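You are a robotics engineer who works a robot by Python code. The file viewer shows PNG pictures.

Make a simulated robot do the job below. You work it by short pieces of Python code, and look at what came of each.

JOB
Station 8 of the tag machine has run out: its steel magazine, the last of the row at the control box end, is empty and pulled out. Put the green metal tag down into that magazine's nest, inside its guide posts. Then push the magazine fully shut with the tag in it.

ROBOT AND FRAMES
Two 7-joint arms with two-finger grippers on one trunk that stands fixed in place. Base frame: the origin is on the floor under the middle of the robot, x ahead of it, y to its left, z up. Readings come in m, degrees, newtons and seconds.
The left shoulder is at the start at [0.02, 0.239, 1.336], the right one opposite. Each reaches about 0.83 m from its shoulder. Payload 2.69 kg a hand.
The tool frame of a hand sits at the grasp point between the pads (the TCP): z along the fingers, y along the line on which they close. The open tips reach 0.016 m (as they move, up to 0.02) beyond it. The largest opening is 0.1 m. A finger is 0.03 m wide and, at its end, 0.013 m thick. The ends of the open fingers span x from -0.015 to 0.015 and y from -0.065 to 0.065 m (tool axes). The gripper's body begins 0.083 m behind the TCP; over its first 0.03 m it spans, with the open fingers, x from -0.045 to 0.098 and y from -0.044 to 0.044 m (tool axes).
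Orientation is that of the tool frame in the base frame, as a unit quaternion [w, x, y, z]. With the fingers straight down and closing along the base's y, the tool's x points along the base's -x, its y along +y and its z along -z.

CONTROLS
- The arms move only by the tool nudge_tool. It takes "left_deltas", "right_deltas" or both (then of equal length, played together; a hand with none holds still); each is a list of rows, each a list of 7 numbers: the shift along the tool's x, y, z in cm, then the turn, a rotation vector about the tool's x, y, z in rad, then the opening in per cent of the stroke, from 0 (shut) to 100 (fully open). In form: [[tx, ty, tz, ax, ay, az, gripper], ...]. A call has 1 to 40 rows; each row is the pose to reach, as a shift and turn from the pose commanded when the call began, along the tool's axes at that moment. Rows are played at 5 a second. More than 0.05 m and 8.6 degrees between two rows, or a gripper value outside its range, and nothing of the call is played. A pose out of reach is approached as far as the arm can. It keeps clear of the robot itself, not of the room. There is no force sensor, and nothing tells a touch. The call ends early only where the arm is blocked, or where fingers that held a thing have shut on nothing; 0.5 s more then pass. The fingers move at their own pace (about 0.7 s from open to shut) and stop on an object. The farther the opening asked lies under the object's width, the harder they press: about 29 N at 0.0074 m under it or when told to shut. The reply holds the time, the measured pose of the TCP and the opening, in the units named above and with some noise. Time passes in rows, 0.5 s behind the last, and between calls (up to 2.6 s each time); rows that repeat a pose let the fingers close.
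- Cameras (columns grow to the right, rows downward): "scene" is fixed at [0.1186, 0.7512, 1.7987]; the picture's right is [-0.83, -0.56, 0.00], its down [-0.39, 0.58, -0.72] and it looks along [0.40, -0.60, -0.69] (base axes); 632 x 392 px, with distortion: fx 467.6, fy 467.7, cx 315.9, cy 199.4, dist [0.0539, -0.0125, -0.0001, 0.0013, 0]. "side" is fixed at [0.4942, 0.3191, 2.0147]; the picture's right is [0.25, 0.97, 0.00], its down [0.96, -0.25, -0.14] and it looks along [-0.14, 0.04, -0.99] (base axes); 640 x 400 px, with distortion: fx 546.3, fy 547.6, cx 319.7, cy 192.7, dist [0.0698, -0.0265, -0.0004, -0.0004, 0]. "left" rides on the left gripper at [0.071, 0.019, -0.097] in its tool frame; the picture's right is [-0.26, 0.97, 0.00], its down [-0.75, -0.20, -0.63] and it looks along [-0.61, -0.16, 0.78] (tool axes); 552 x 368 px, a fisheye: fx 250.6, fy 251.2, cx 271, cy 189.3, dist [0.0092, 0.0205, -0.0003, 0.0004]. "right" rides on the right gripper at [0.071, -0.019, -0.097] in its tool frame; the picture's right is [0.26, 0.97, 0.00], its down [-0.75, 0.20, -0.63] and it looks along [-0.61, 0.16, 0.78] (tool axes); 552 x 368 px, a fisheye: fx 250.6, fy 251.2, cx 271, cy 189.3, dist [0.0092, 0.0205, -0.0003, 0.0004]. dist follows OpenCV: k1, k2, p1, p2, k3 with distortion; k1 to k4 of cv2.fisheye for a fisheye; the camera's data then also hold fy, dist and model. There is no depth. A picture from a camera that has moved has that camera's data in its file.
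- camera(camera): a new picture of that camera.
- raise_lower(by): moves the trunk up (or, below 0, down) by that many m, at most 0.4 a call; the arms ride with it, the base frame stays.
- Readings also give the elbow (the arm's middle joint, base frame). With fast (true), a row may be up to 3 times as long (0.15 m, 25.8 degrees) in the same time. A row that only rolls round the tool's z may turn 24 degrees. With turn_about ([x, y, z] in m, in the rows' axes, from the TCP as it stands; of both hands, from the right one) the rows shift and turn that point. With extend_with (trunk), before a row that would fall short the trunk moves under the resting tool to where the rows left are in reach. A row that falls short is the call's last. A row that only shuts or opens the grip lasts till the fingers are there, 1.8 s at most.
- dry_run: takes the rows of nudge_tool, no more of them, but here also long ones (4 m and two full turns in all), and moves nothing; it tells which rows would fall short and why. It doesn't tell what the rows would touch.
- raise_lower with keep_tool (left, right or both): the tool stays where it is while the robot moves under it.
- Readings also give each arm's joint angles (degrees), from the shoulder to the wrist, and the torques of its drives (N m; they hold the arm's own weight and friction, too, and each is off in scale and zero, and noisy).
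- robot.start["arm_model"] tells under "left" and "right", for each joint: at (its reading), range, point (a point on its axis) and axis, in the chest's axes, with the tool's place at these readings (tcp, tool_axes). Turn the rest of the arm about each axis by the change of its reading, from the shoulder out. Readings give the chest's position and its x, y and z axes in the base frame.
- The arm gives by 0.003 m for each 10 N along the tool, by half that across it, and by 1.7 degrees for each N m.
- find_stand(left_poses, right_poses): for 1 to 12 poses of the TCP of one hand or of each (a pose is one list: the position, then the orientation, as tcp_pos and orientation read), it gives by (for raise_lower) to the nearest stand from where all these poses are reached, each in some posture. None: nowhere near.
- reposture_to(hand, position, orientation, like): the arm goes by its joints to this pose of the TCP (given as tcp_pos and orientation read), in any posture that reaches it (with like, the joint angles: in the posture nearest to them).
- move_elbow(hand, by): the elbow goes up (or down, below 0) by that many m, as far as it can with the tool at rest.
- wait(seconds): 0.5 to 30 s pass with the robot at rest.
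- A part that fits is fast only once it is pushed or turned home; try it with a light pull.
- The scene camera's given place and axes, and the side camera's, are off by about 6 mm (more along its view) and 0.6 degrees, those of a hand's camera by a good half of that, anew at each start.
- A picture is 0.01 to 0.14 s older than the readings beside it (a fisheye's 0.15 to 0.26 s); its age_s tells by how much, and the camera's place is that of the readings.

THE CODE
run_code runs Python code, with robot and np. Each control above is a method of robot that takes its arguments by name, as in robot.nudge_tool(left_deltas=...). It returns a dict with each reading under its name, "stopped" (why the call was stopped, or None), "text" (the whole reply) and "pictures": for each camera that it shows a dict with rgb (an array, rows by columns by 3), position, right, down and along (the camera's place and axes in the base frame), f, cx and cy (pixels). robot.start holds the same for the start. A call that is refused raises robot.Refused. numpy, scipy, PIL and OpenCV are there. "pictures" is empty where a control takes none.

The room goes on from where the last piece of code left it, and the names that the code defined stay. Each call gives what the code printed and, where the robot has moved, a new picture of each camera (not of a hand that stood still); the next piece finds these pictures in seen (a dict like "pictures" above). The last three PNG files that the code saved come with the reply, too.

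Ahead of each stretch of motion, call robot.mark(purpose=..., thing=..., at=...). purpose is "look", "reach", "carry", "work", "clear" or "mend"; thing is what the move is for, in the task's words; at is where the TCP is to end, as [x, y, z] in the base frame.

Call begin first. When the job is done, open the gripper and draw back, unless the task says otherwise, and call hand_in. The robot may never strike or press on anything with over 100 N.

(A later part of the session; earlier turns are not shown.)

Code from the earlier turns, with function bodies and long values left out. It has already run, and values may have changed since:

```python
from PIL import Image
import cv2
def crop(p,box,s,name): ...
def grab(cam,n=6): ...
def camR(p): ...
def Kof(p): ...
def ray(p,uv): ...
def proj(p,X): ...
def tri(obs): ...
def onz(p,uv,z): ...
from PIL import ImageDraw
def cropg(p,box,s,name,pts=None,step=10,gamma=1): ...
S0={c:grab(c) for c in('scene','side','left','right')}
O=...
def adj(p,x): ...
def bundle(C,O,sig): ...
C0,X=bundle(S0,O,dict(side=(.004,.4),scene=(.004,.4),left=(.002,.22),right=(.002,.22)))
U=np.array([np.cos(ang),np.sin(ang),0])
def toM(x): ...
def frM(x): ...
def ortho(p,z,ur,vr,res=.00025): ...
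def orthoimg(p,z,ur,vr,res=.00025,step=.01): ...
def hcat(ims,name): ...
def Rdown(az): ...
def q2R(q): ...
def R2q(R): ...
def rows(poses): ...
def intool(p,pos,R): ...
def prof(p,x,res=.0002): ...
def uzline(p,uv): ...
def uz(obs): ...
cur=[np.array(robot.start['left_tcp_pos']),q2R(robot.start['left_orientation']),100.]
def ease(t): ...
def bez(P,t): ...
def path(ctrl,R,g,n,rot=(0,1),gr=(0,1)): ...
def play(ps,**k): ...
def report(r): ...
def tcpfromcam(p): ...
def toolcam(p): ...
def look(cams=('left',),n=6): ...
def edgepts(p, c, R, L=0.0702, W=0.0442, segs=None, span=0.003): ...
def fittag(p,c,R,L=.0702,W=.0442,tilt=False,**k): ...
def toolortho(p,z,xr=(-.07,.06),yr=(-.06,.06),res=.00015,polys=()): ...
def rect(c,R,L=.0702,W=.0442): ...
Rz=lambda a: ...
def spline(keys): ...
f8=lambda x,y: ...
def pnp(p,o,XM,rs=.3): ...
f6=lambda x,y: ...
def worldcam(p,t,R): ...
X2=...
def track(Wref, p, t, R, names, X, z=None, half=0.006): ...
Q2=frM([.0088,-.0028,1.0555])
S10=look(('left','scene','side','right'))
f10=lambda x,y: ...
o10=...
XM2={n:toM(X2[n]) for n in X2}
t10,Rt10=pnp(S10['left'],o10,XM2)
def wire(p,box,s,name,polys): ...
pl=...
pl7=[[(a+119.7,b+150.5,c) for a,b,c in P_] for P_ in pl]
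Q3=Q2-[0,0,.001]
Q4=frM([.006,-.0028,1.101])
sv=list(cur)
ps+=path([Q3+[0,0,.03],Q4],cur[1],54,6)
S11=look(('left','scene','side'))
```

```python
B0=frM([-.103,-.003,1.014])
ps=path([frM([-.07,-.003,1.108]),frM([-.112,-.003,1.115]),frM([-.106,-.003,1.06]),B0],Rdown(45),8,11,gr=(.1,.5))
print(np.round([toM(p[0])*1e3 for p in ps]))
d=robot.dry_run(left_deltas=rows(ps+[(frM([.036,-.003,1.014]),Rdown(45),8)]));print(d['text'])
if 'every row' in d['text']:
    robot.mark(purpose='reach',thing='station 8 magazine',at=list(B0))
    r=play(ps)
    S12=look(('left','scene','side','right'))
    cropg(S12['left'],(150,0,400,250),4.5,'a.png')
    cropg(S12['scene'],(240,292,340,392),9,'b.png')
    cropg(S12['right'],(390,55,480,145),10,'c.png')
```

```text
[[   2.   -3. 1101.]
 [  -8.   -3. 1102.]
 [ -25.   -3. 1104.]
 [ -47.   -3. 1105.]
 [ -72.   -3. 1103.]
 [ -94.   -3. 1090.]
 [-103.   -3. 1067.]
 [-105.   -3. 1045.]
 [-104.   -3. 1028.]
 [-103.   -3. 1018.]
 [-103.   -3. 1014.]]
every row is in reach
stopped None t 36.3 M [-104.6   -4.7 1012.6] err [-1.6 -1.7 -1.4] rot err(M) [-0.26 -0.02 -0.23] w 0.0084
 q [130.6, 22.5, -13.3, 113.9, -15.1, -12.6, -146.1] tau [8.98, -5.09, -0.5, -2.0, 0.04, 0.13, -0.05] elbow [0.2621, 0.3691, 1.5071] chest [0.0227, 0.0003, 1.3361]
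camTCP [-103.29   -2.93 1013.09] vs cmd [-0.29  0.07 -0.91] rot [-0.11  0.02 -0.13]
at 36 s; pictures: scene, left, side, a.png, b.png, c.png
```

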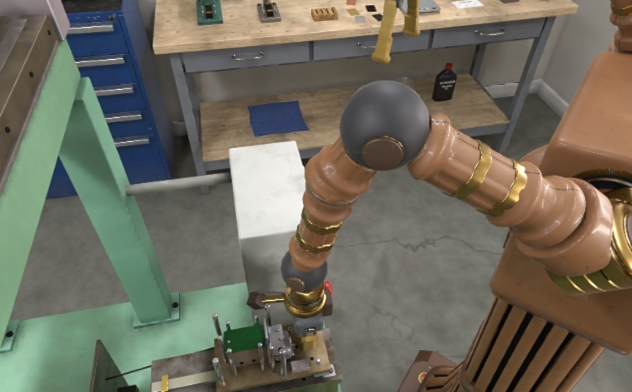

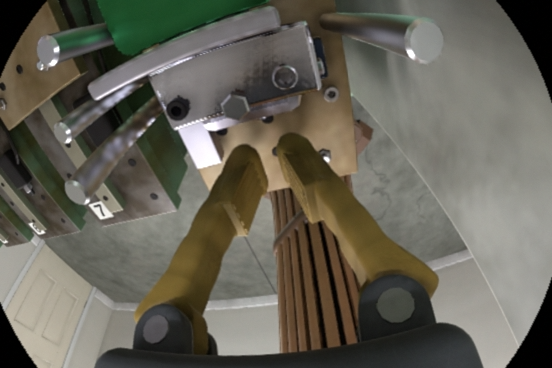

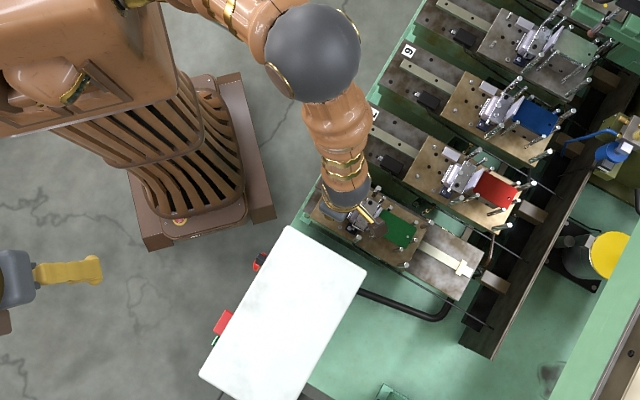

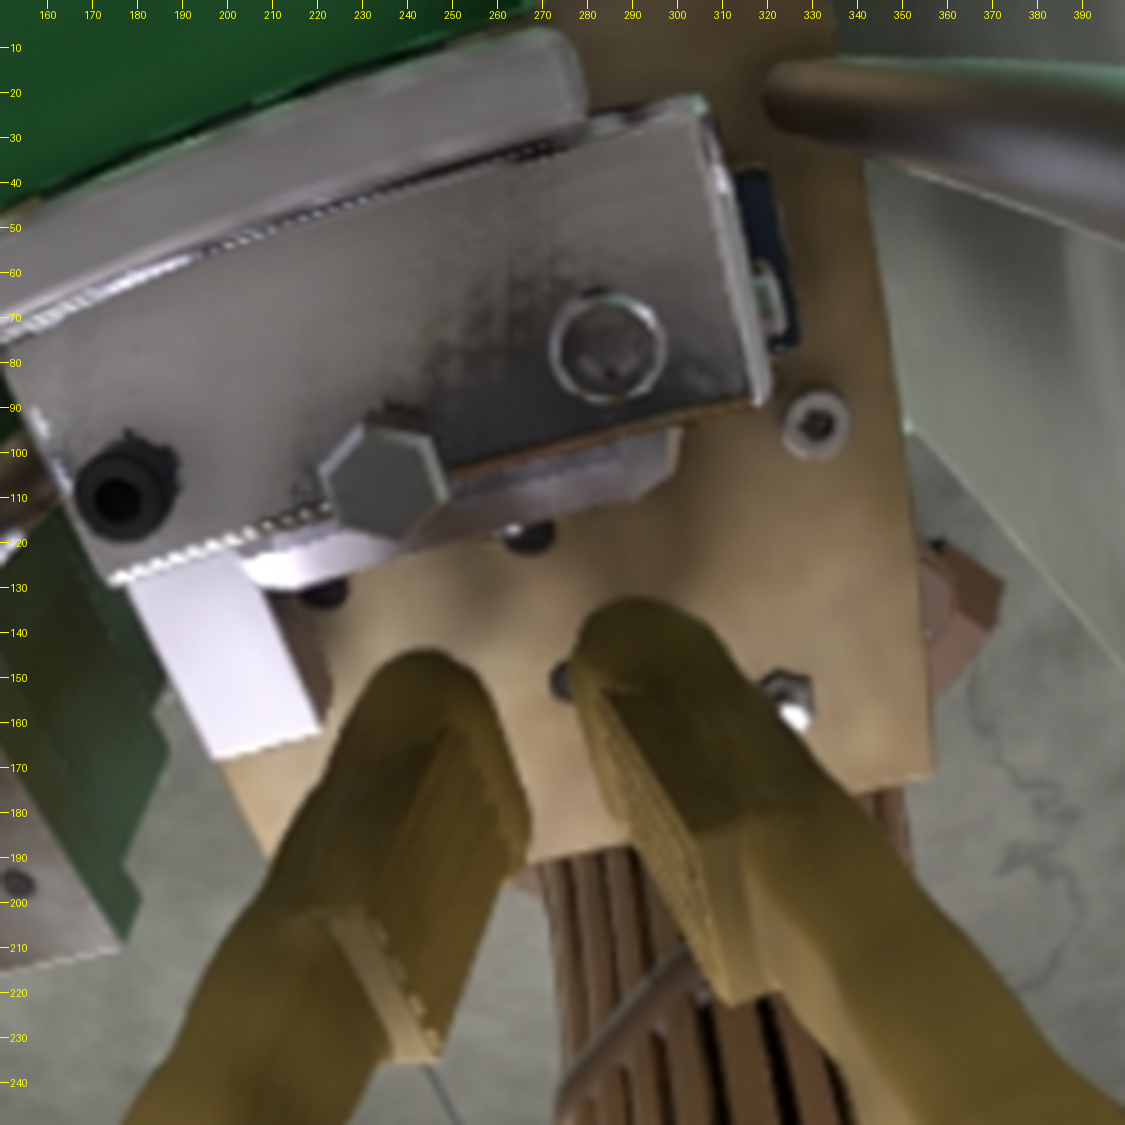

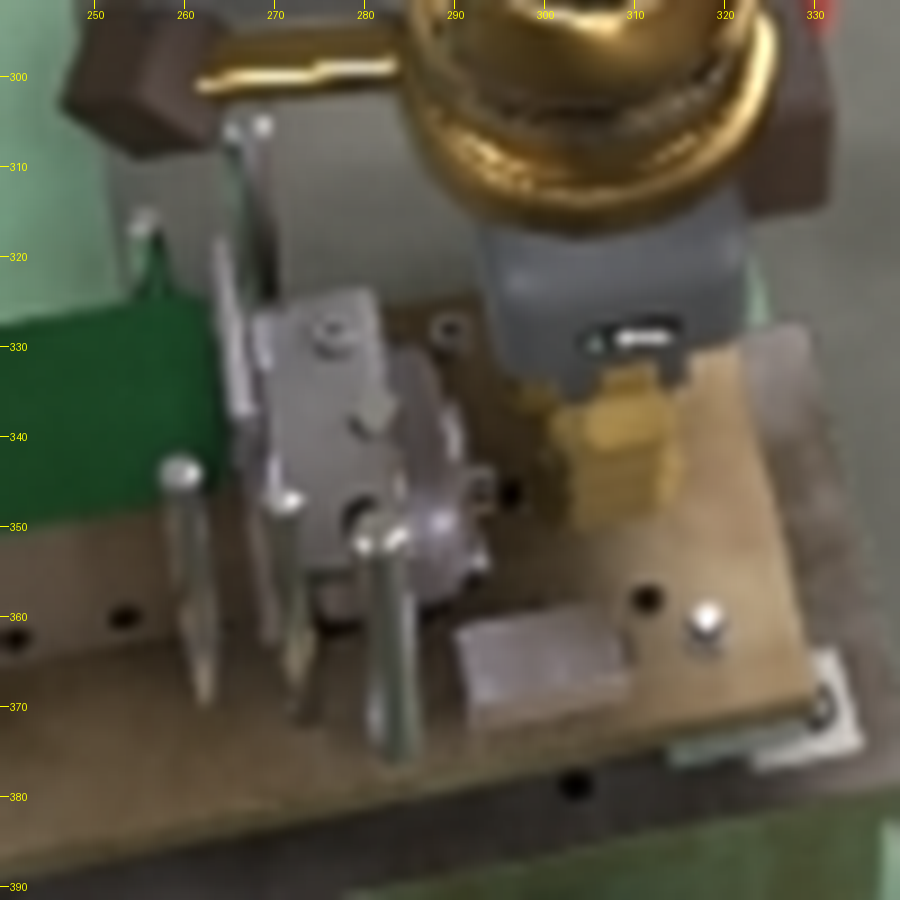

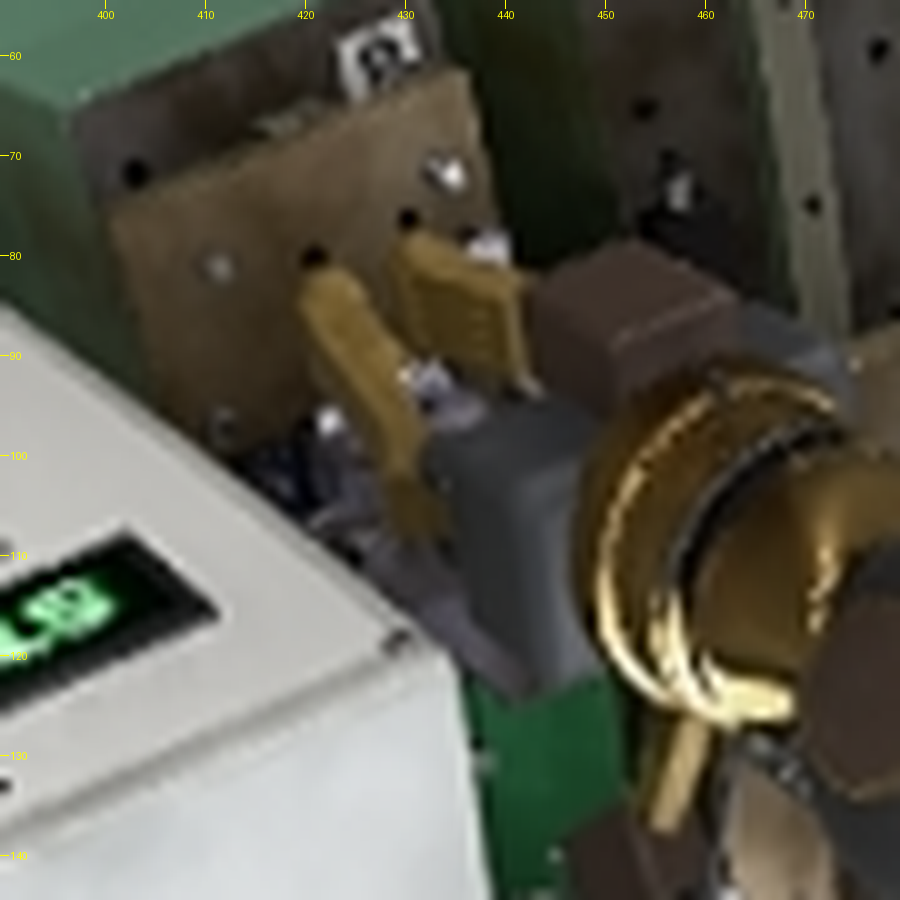

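```python
B1=frM([.033,-.003,1.014])
robot.mark(purpose='work',thing='station 8 magazine',at=list(B1))
r=play(path([B1],cur[1],8,19))
S13=look(('left','scene','side','right'))
def travel(S,cams=('scene','side','right'),ur=(.015,.055),vr=(-.055,.05),z=1.0632):
    for c in cams:
        p=dict(C0[c]);p['rgb']=S[c]['rgb'];q=dict(C0[c]);q['rgb']=S12[c]['rgb']
        a,_,_=ortho(q,z,ur,vr);b,_,_=ortho(p,z,(ur[0]+.08,ur[1]+.135),(vr[0]-.003,vr[1]+.003))
        m=cv2.matchTemplate(b,a,cv2.TM_CCOEFF_NORMED);_,sc,_,l=cv2.minMaxLoc(m);print(c,round(sc,2),80+l[0]*.25,3-l[1]*.25)
travel(S13,('scene','side'))
hcat([orthoimg(S13['side'],z,(.04,.21),(-.07,.22),.0003) for z in(1.0632,.974)],'a.png')
cropg(S13['scene'],(130,280,350,392),6,'b.png')
```

```text
stopped None t 40.3 M [  29.3   -3.  1010.9] err [-3.7 -0.  -3.1] rot err(M) [-0.32  0.13 -0.08] w 0.0084
 q [120.1, 32.5, -7.4, 79.9, -14.1, -35.6, -155.8] tau [11.24, -4.56, -0.75, -6.33, -0.28, 0.81, -0.12] elbow [0.2682, 0.4149, 1.4462] chest [0.0229, -0.0001, 1.3385]
camTCP [  31.08   -1.43 1012.05] vs cmd [-1.92  1.57 -1.95] rot [-0.2   0.17 -0.09]
scene 0.46 83.5 3.0
side 0.36 119.25 0.75
at 40 s; pictures: scene, left, side, a.png, b.png
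```

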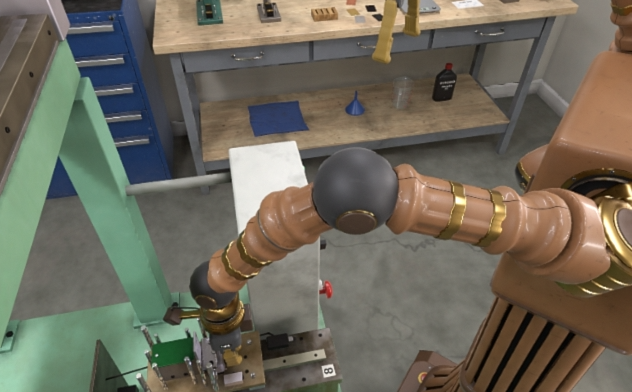

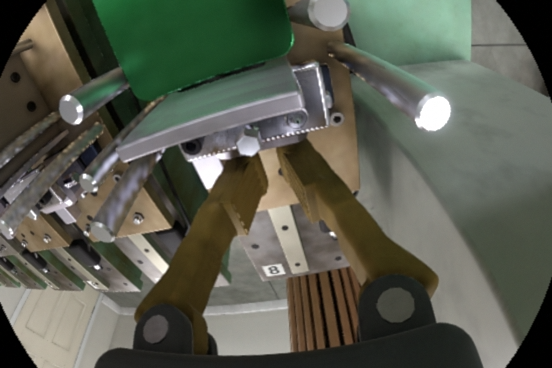

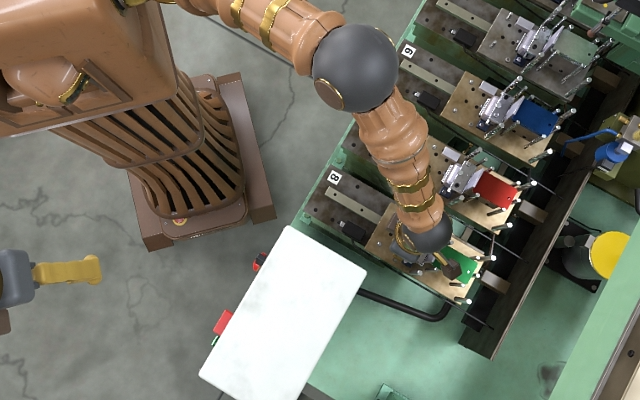

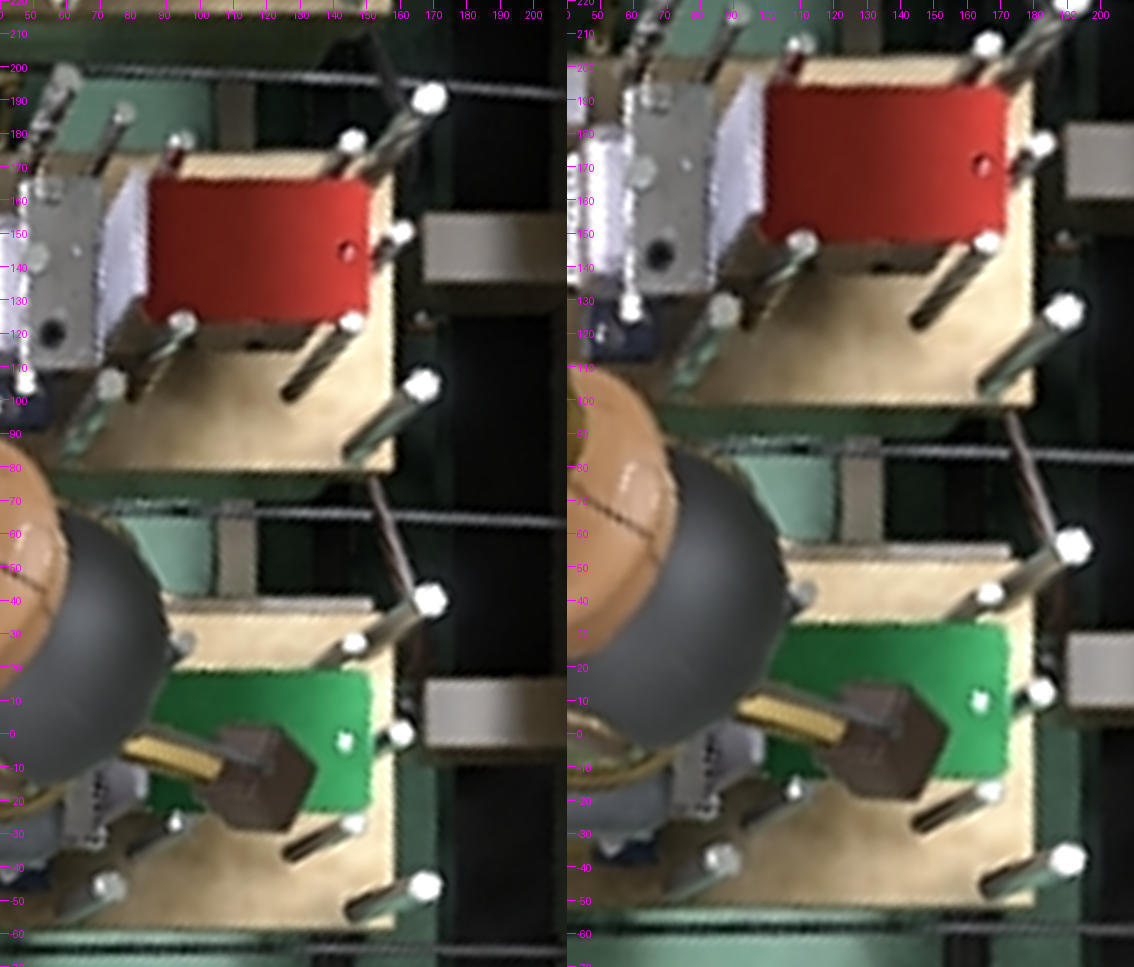

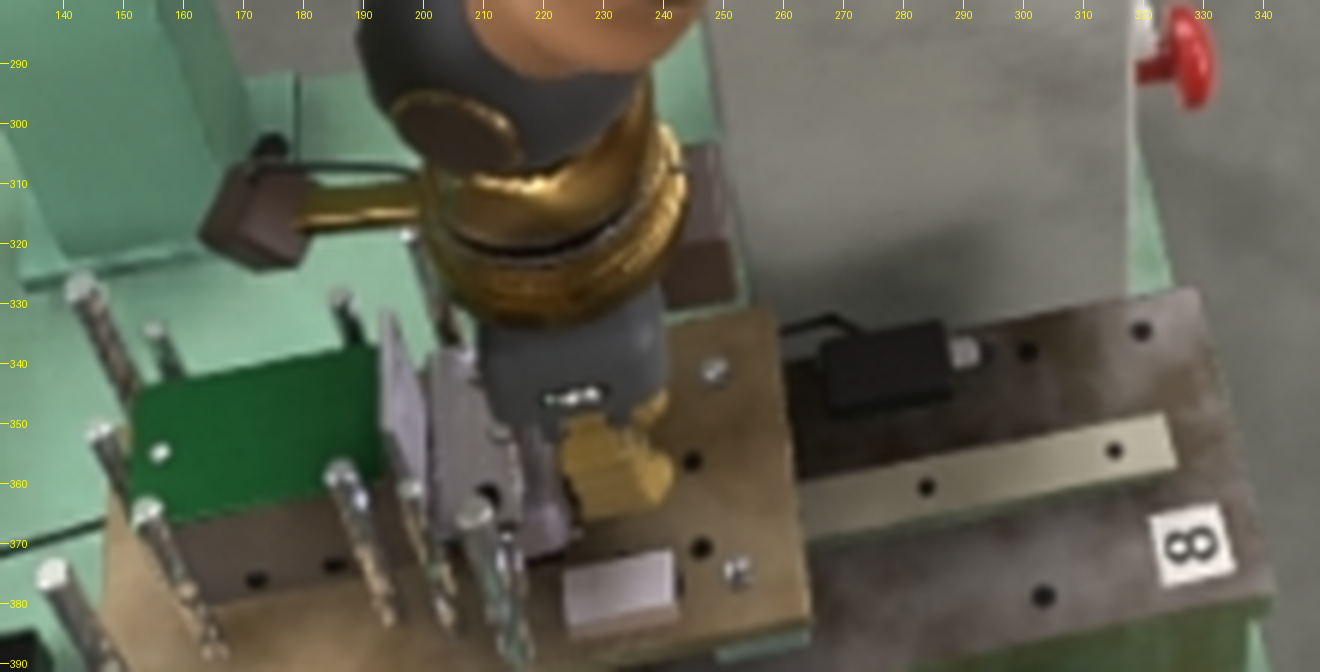

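```python
def dark(p,uv,r=3):
    g=p['rgb'].astype(float).mean(2); u,v=int(round(uv[0])),int(round(uv[1])); w=g[v-r:v+r+1,u-r:u+r+1]; w=np.clip((np.median(w)+w.min())/2+5-w,0,None)
    yy,xx=np.mgrid[-r:r+1,-r:r+1]; return (u+(w*xx).sum()/w.sum(),v+(w*yy).sum()/w.sum())
def holes(S): return [np.round(toM(onz(C0['scene'],dark(S['scene'],uv),.9771))[0]*1e3-toM(onz(C0['scene'],dark(S0['scene'],O['scene'][n]),.9771))[0]*1e3,2) for n,uv in(('h2',(244.8,356.3)),('h1',(246.3,370.8)))]
print('travel',holes(S13))
B2=B1+U*.002
robot.mark(purpose='work',thing='station 8 magazine',at=list(B2))
r=play(path([B2],cur[1],8,2))
S14=look(('left','scene','side'))
print('travel',holes(S14))
```

```text
travel [np.float64(119.95), np.float64(120.07)]
stopped None t 40.9 M [  29.4   -3.  1011. ] err [-5.6 -0.  -3. ] rot err(M) [-0.29  0.49 -0.18] w 0.0084
 q [119.9, 32.7, -7.2, 79.4, -14.0, -36.1, -156.0] tau [11.8, -4.19, -1.81, -8.03, -0.67, 1.59, -0.1] elbow [0.2662, 0.4162, 1.4457] chest [0.0225, -0.0011, 1.3367]
camTCP [  31.23   -2.57 1011.79] vs cmd [-3.77  0.43 -2.21] rot [-0.21  0.53 -0.21]
travel [np.float64(119.95), np.float64(120.05)]
at 41 s; pictures: scene, side
```

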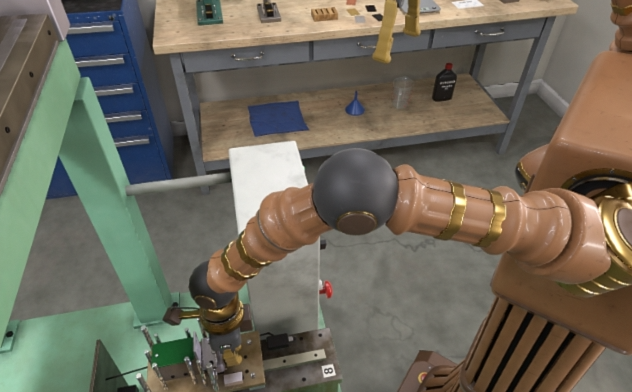

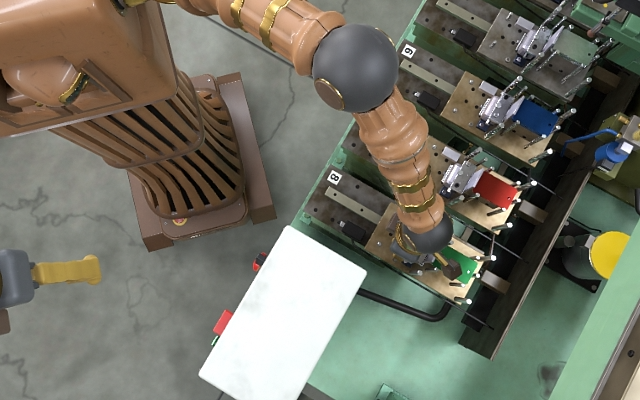

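```python
F=frM([-.07,.02,1.24])
ps=path([frM([-.015,-.003,1.014]),frM([-.05,.0,1.08]),F],Rdown(60),100,12,rot=(.4,1),gr=(.45,.9))
d=robot.dry_run(left_deltas=rows(ps));print(d['text'])
robot.mark(purpose='clear',thing='station 8 magazine',at=list(F))
r=play(ps)
S15=look(('left','scene','side','right'))
print('travel',holes(S15))
cropg(S15['side'],(350,130,550,320),5,'a.png')
cropg(S15['scene'],(130,300,280,392),8,'b.png',pts=proj(C0['scene'],frM([[.1195+a*.035,b*.022,1.0448] for a in(-1,1) for b in(-1,1)])))
hcat([Image.fromarray(S['right']['rgb']).crop((280,50,450,200)).resize((680,600),Image.LANCZOS) for S in(S0,S15)],'c.png')
```

```text
every row is in reach
stopped None t 43.9 M [ -71.    22.1 1238.4] err [-1.   2.1 -1.6] rot err(M) [-0.25 -0.05  0.  ] w 0.0995
 q [163.1, 16.5, -23.8, 108.8, -9.1, -48.4, -141.7] tau [7.31, -6.67, -0.49, -5.14, 0.02, -0.01, -0.11] elbow [0.1349, 0.3416, 1.6234] chest [0.0224, 0.0002, 1.3362]
camTCP [ -69.99   22.94 1238.79] vs cmd [ 0.01  2.94 -1.21] rot [-0.31  0.07 -0.11]
travel [np.float64(119.88), np.float64(120.01)]
at 44 s; pictures: scene, left, side, a.png, b.png, c.png
```

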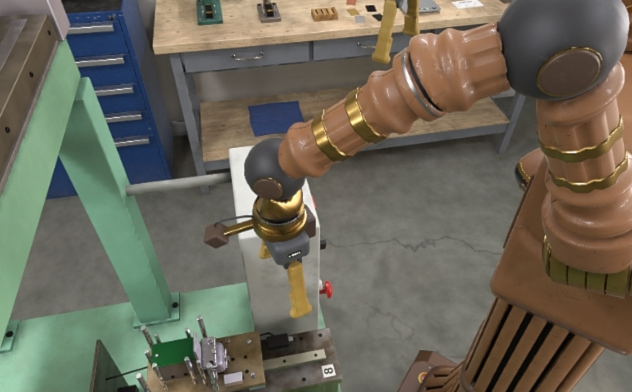

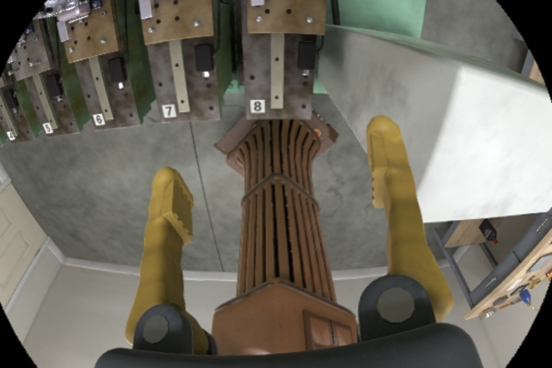

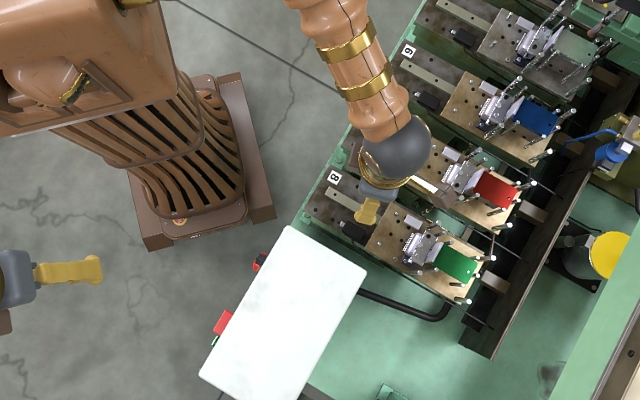

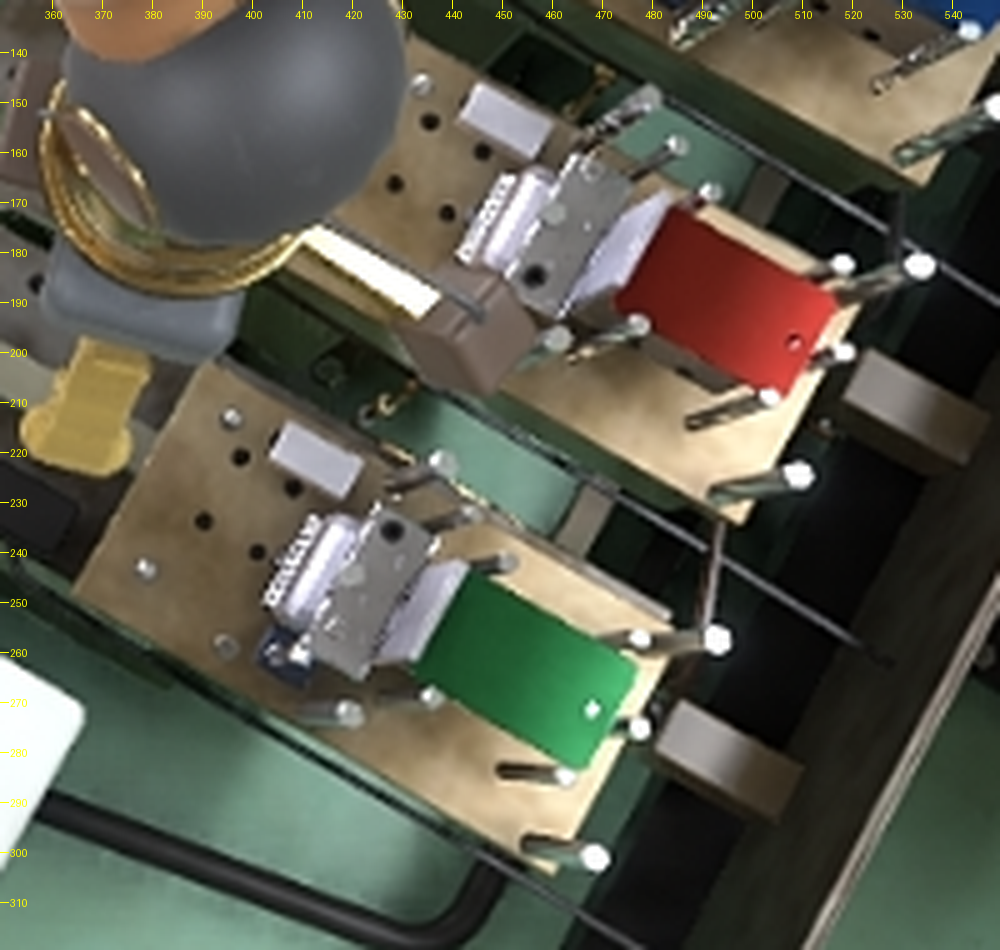

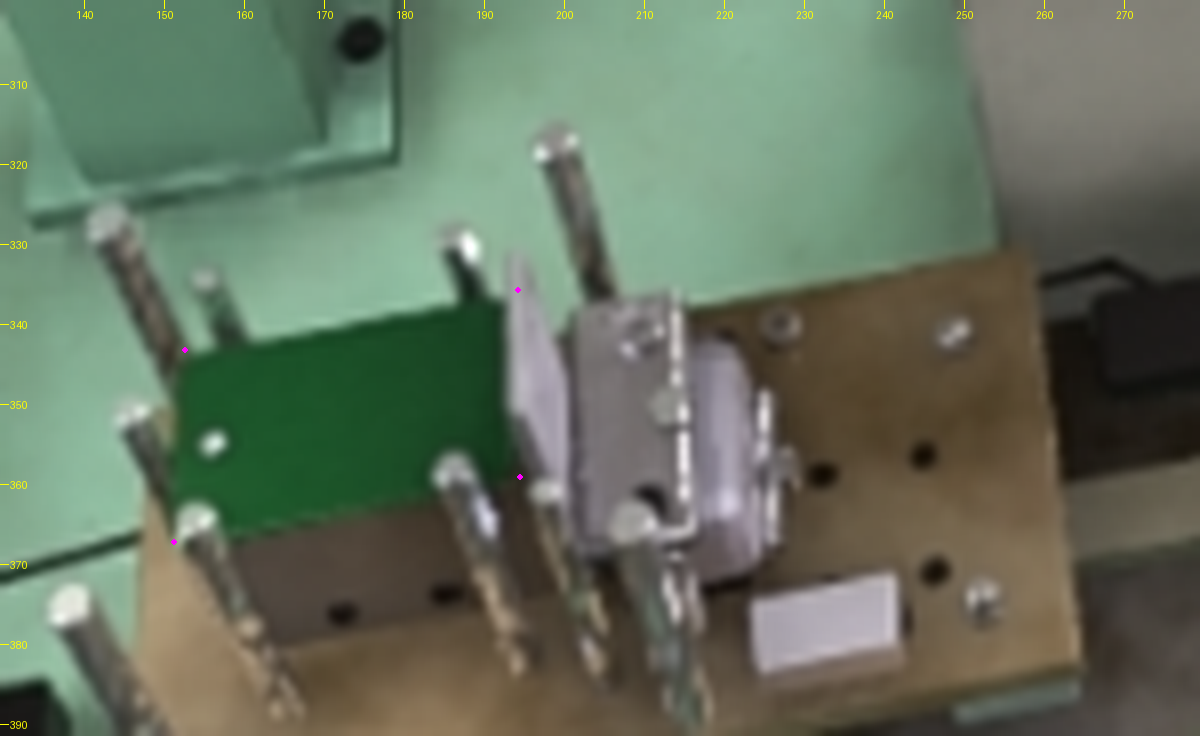

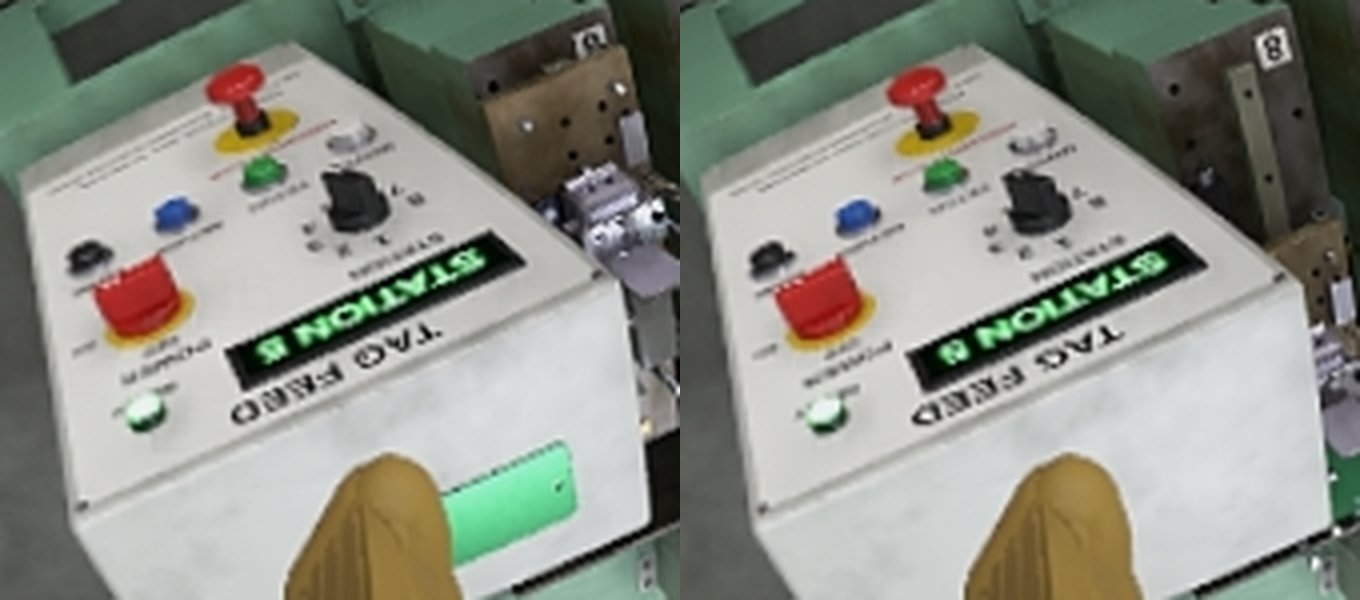

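Request:
hand_in()

```text
Handed in.
```

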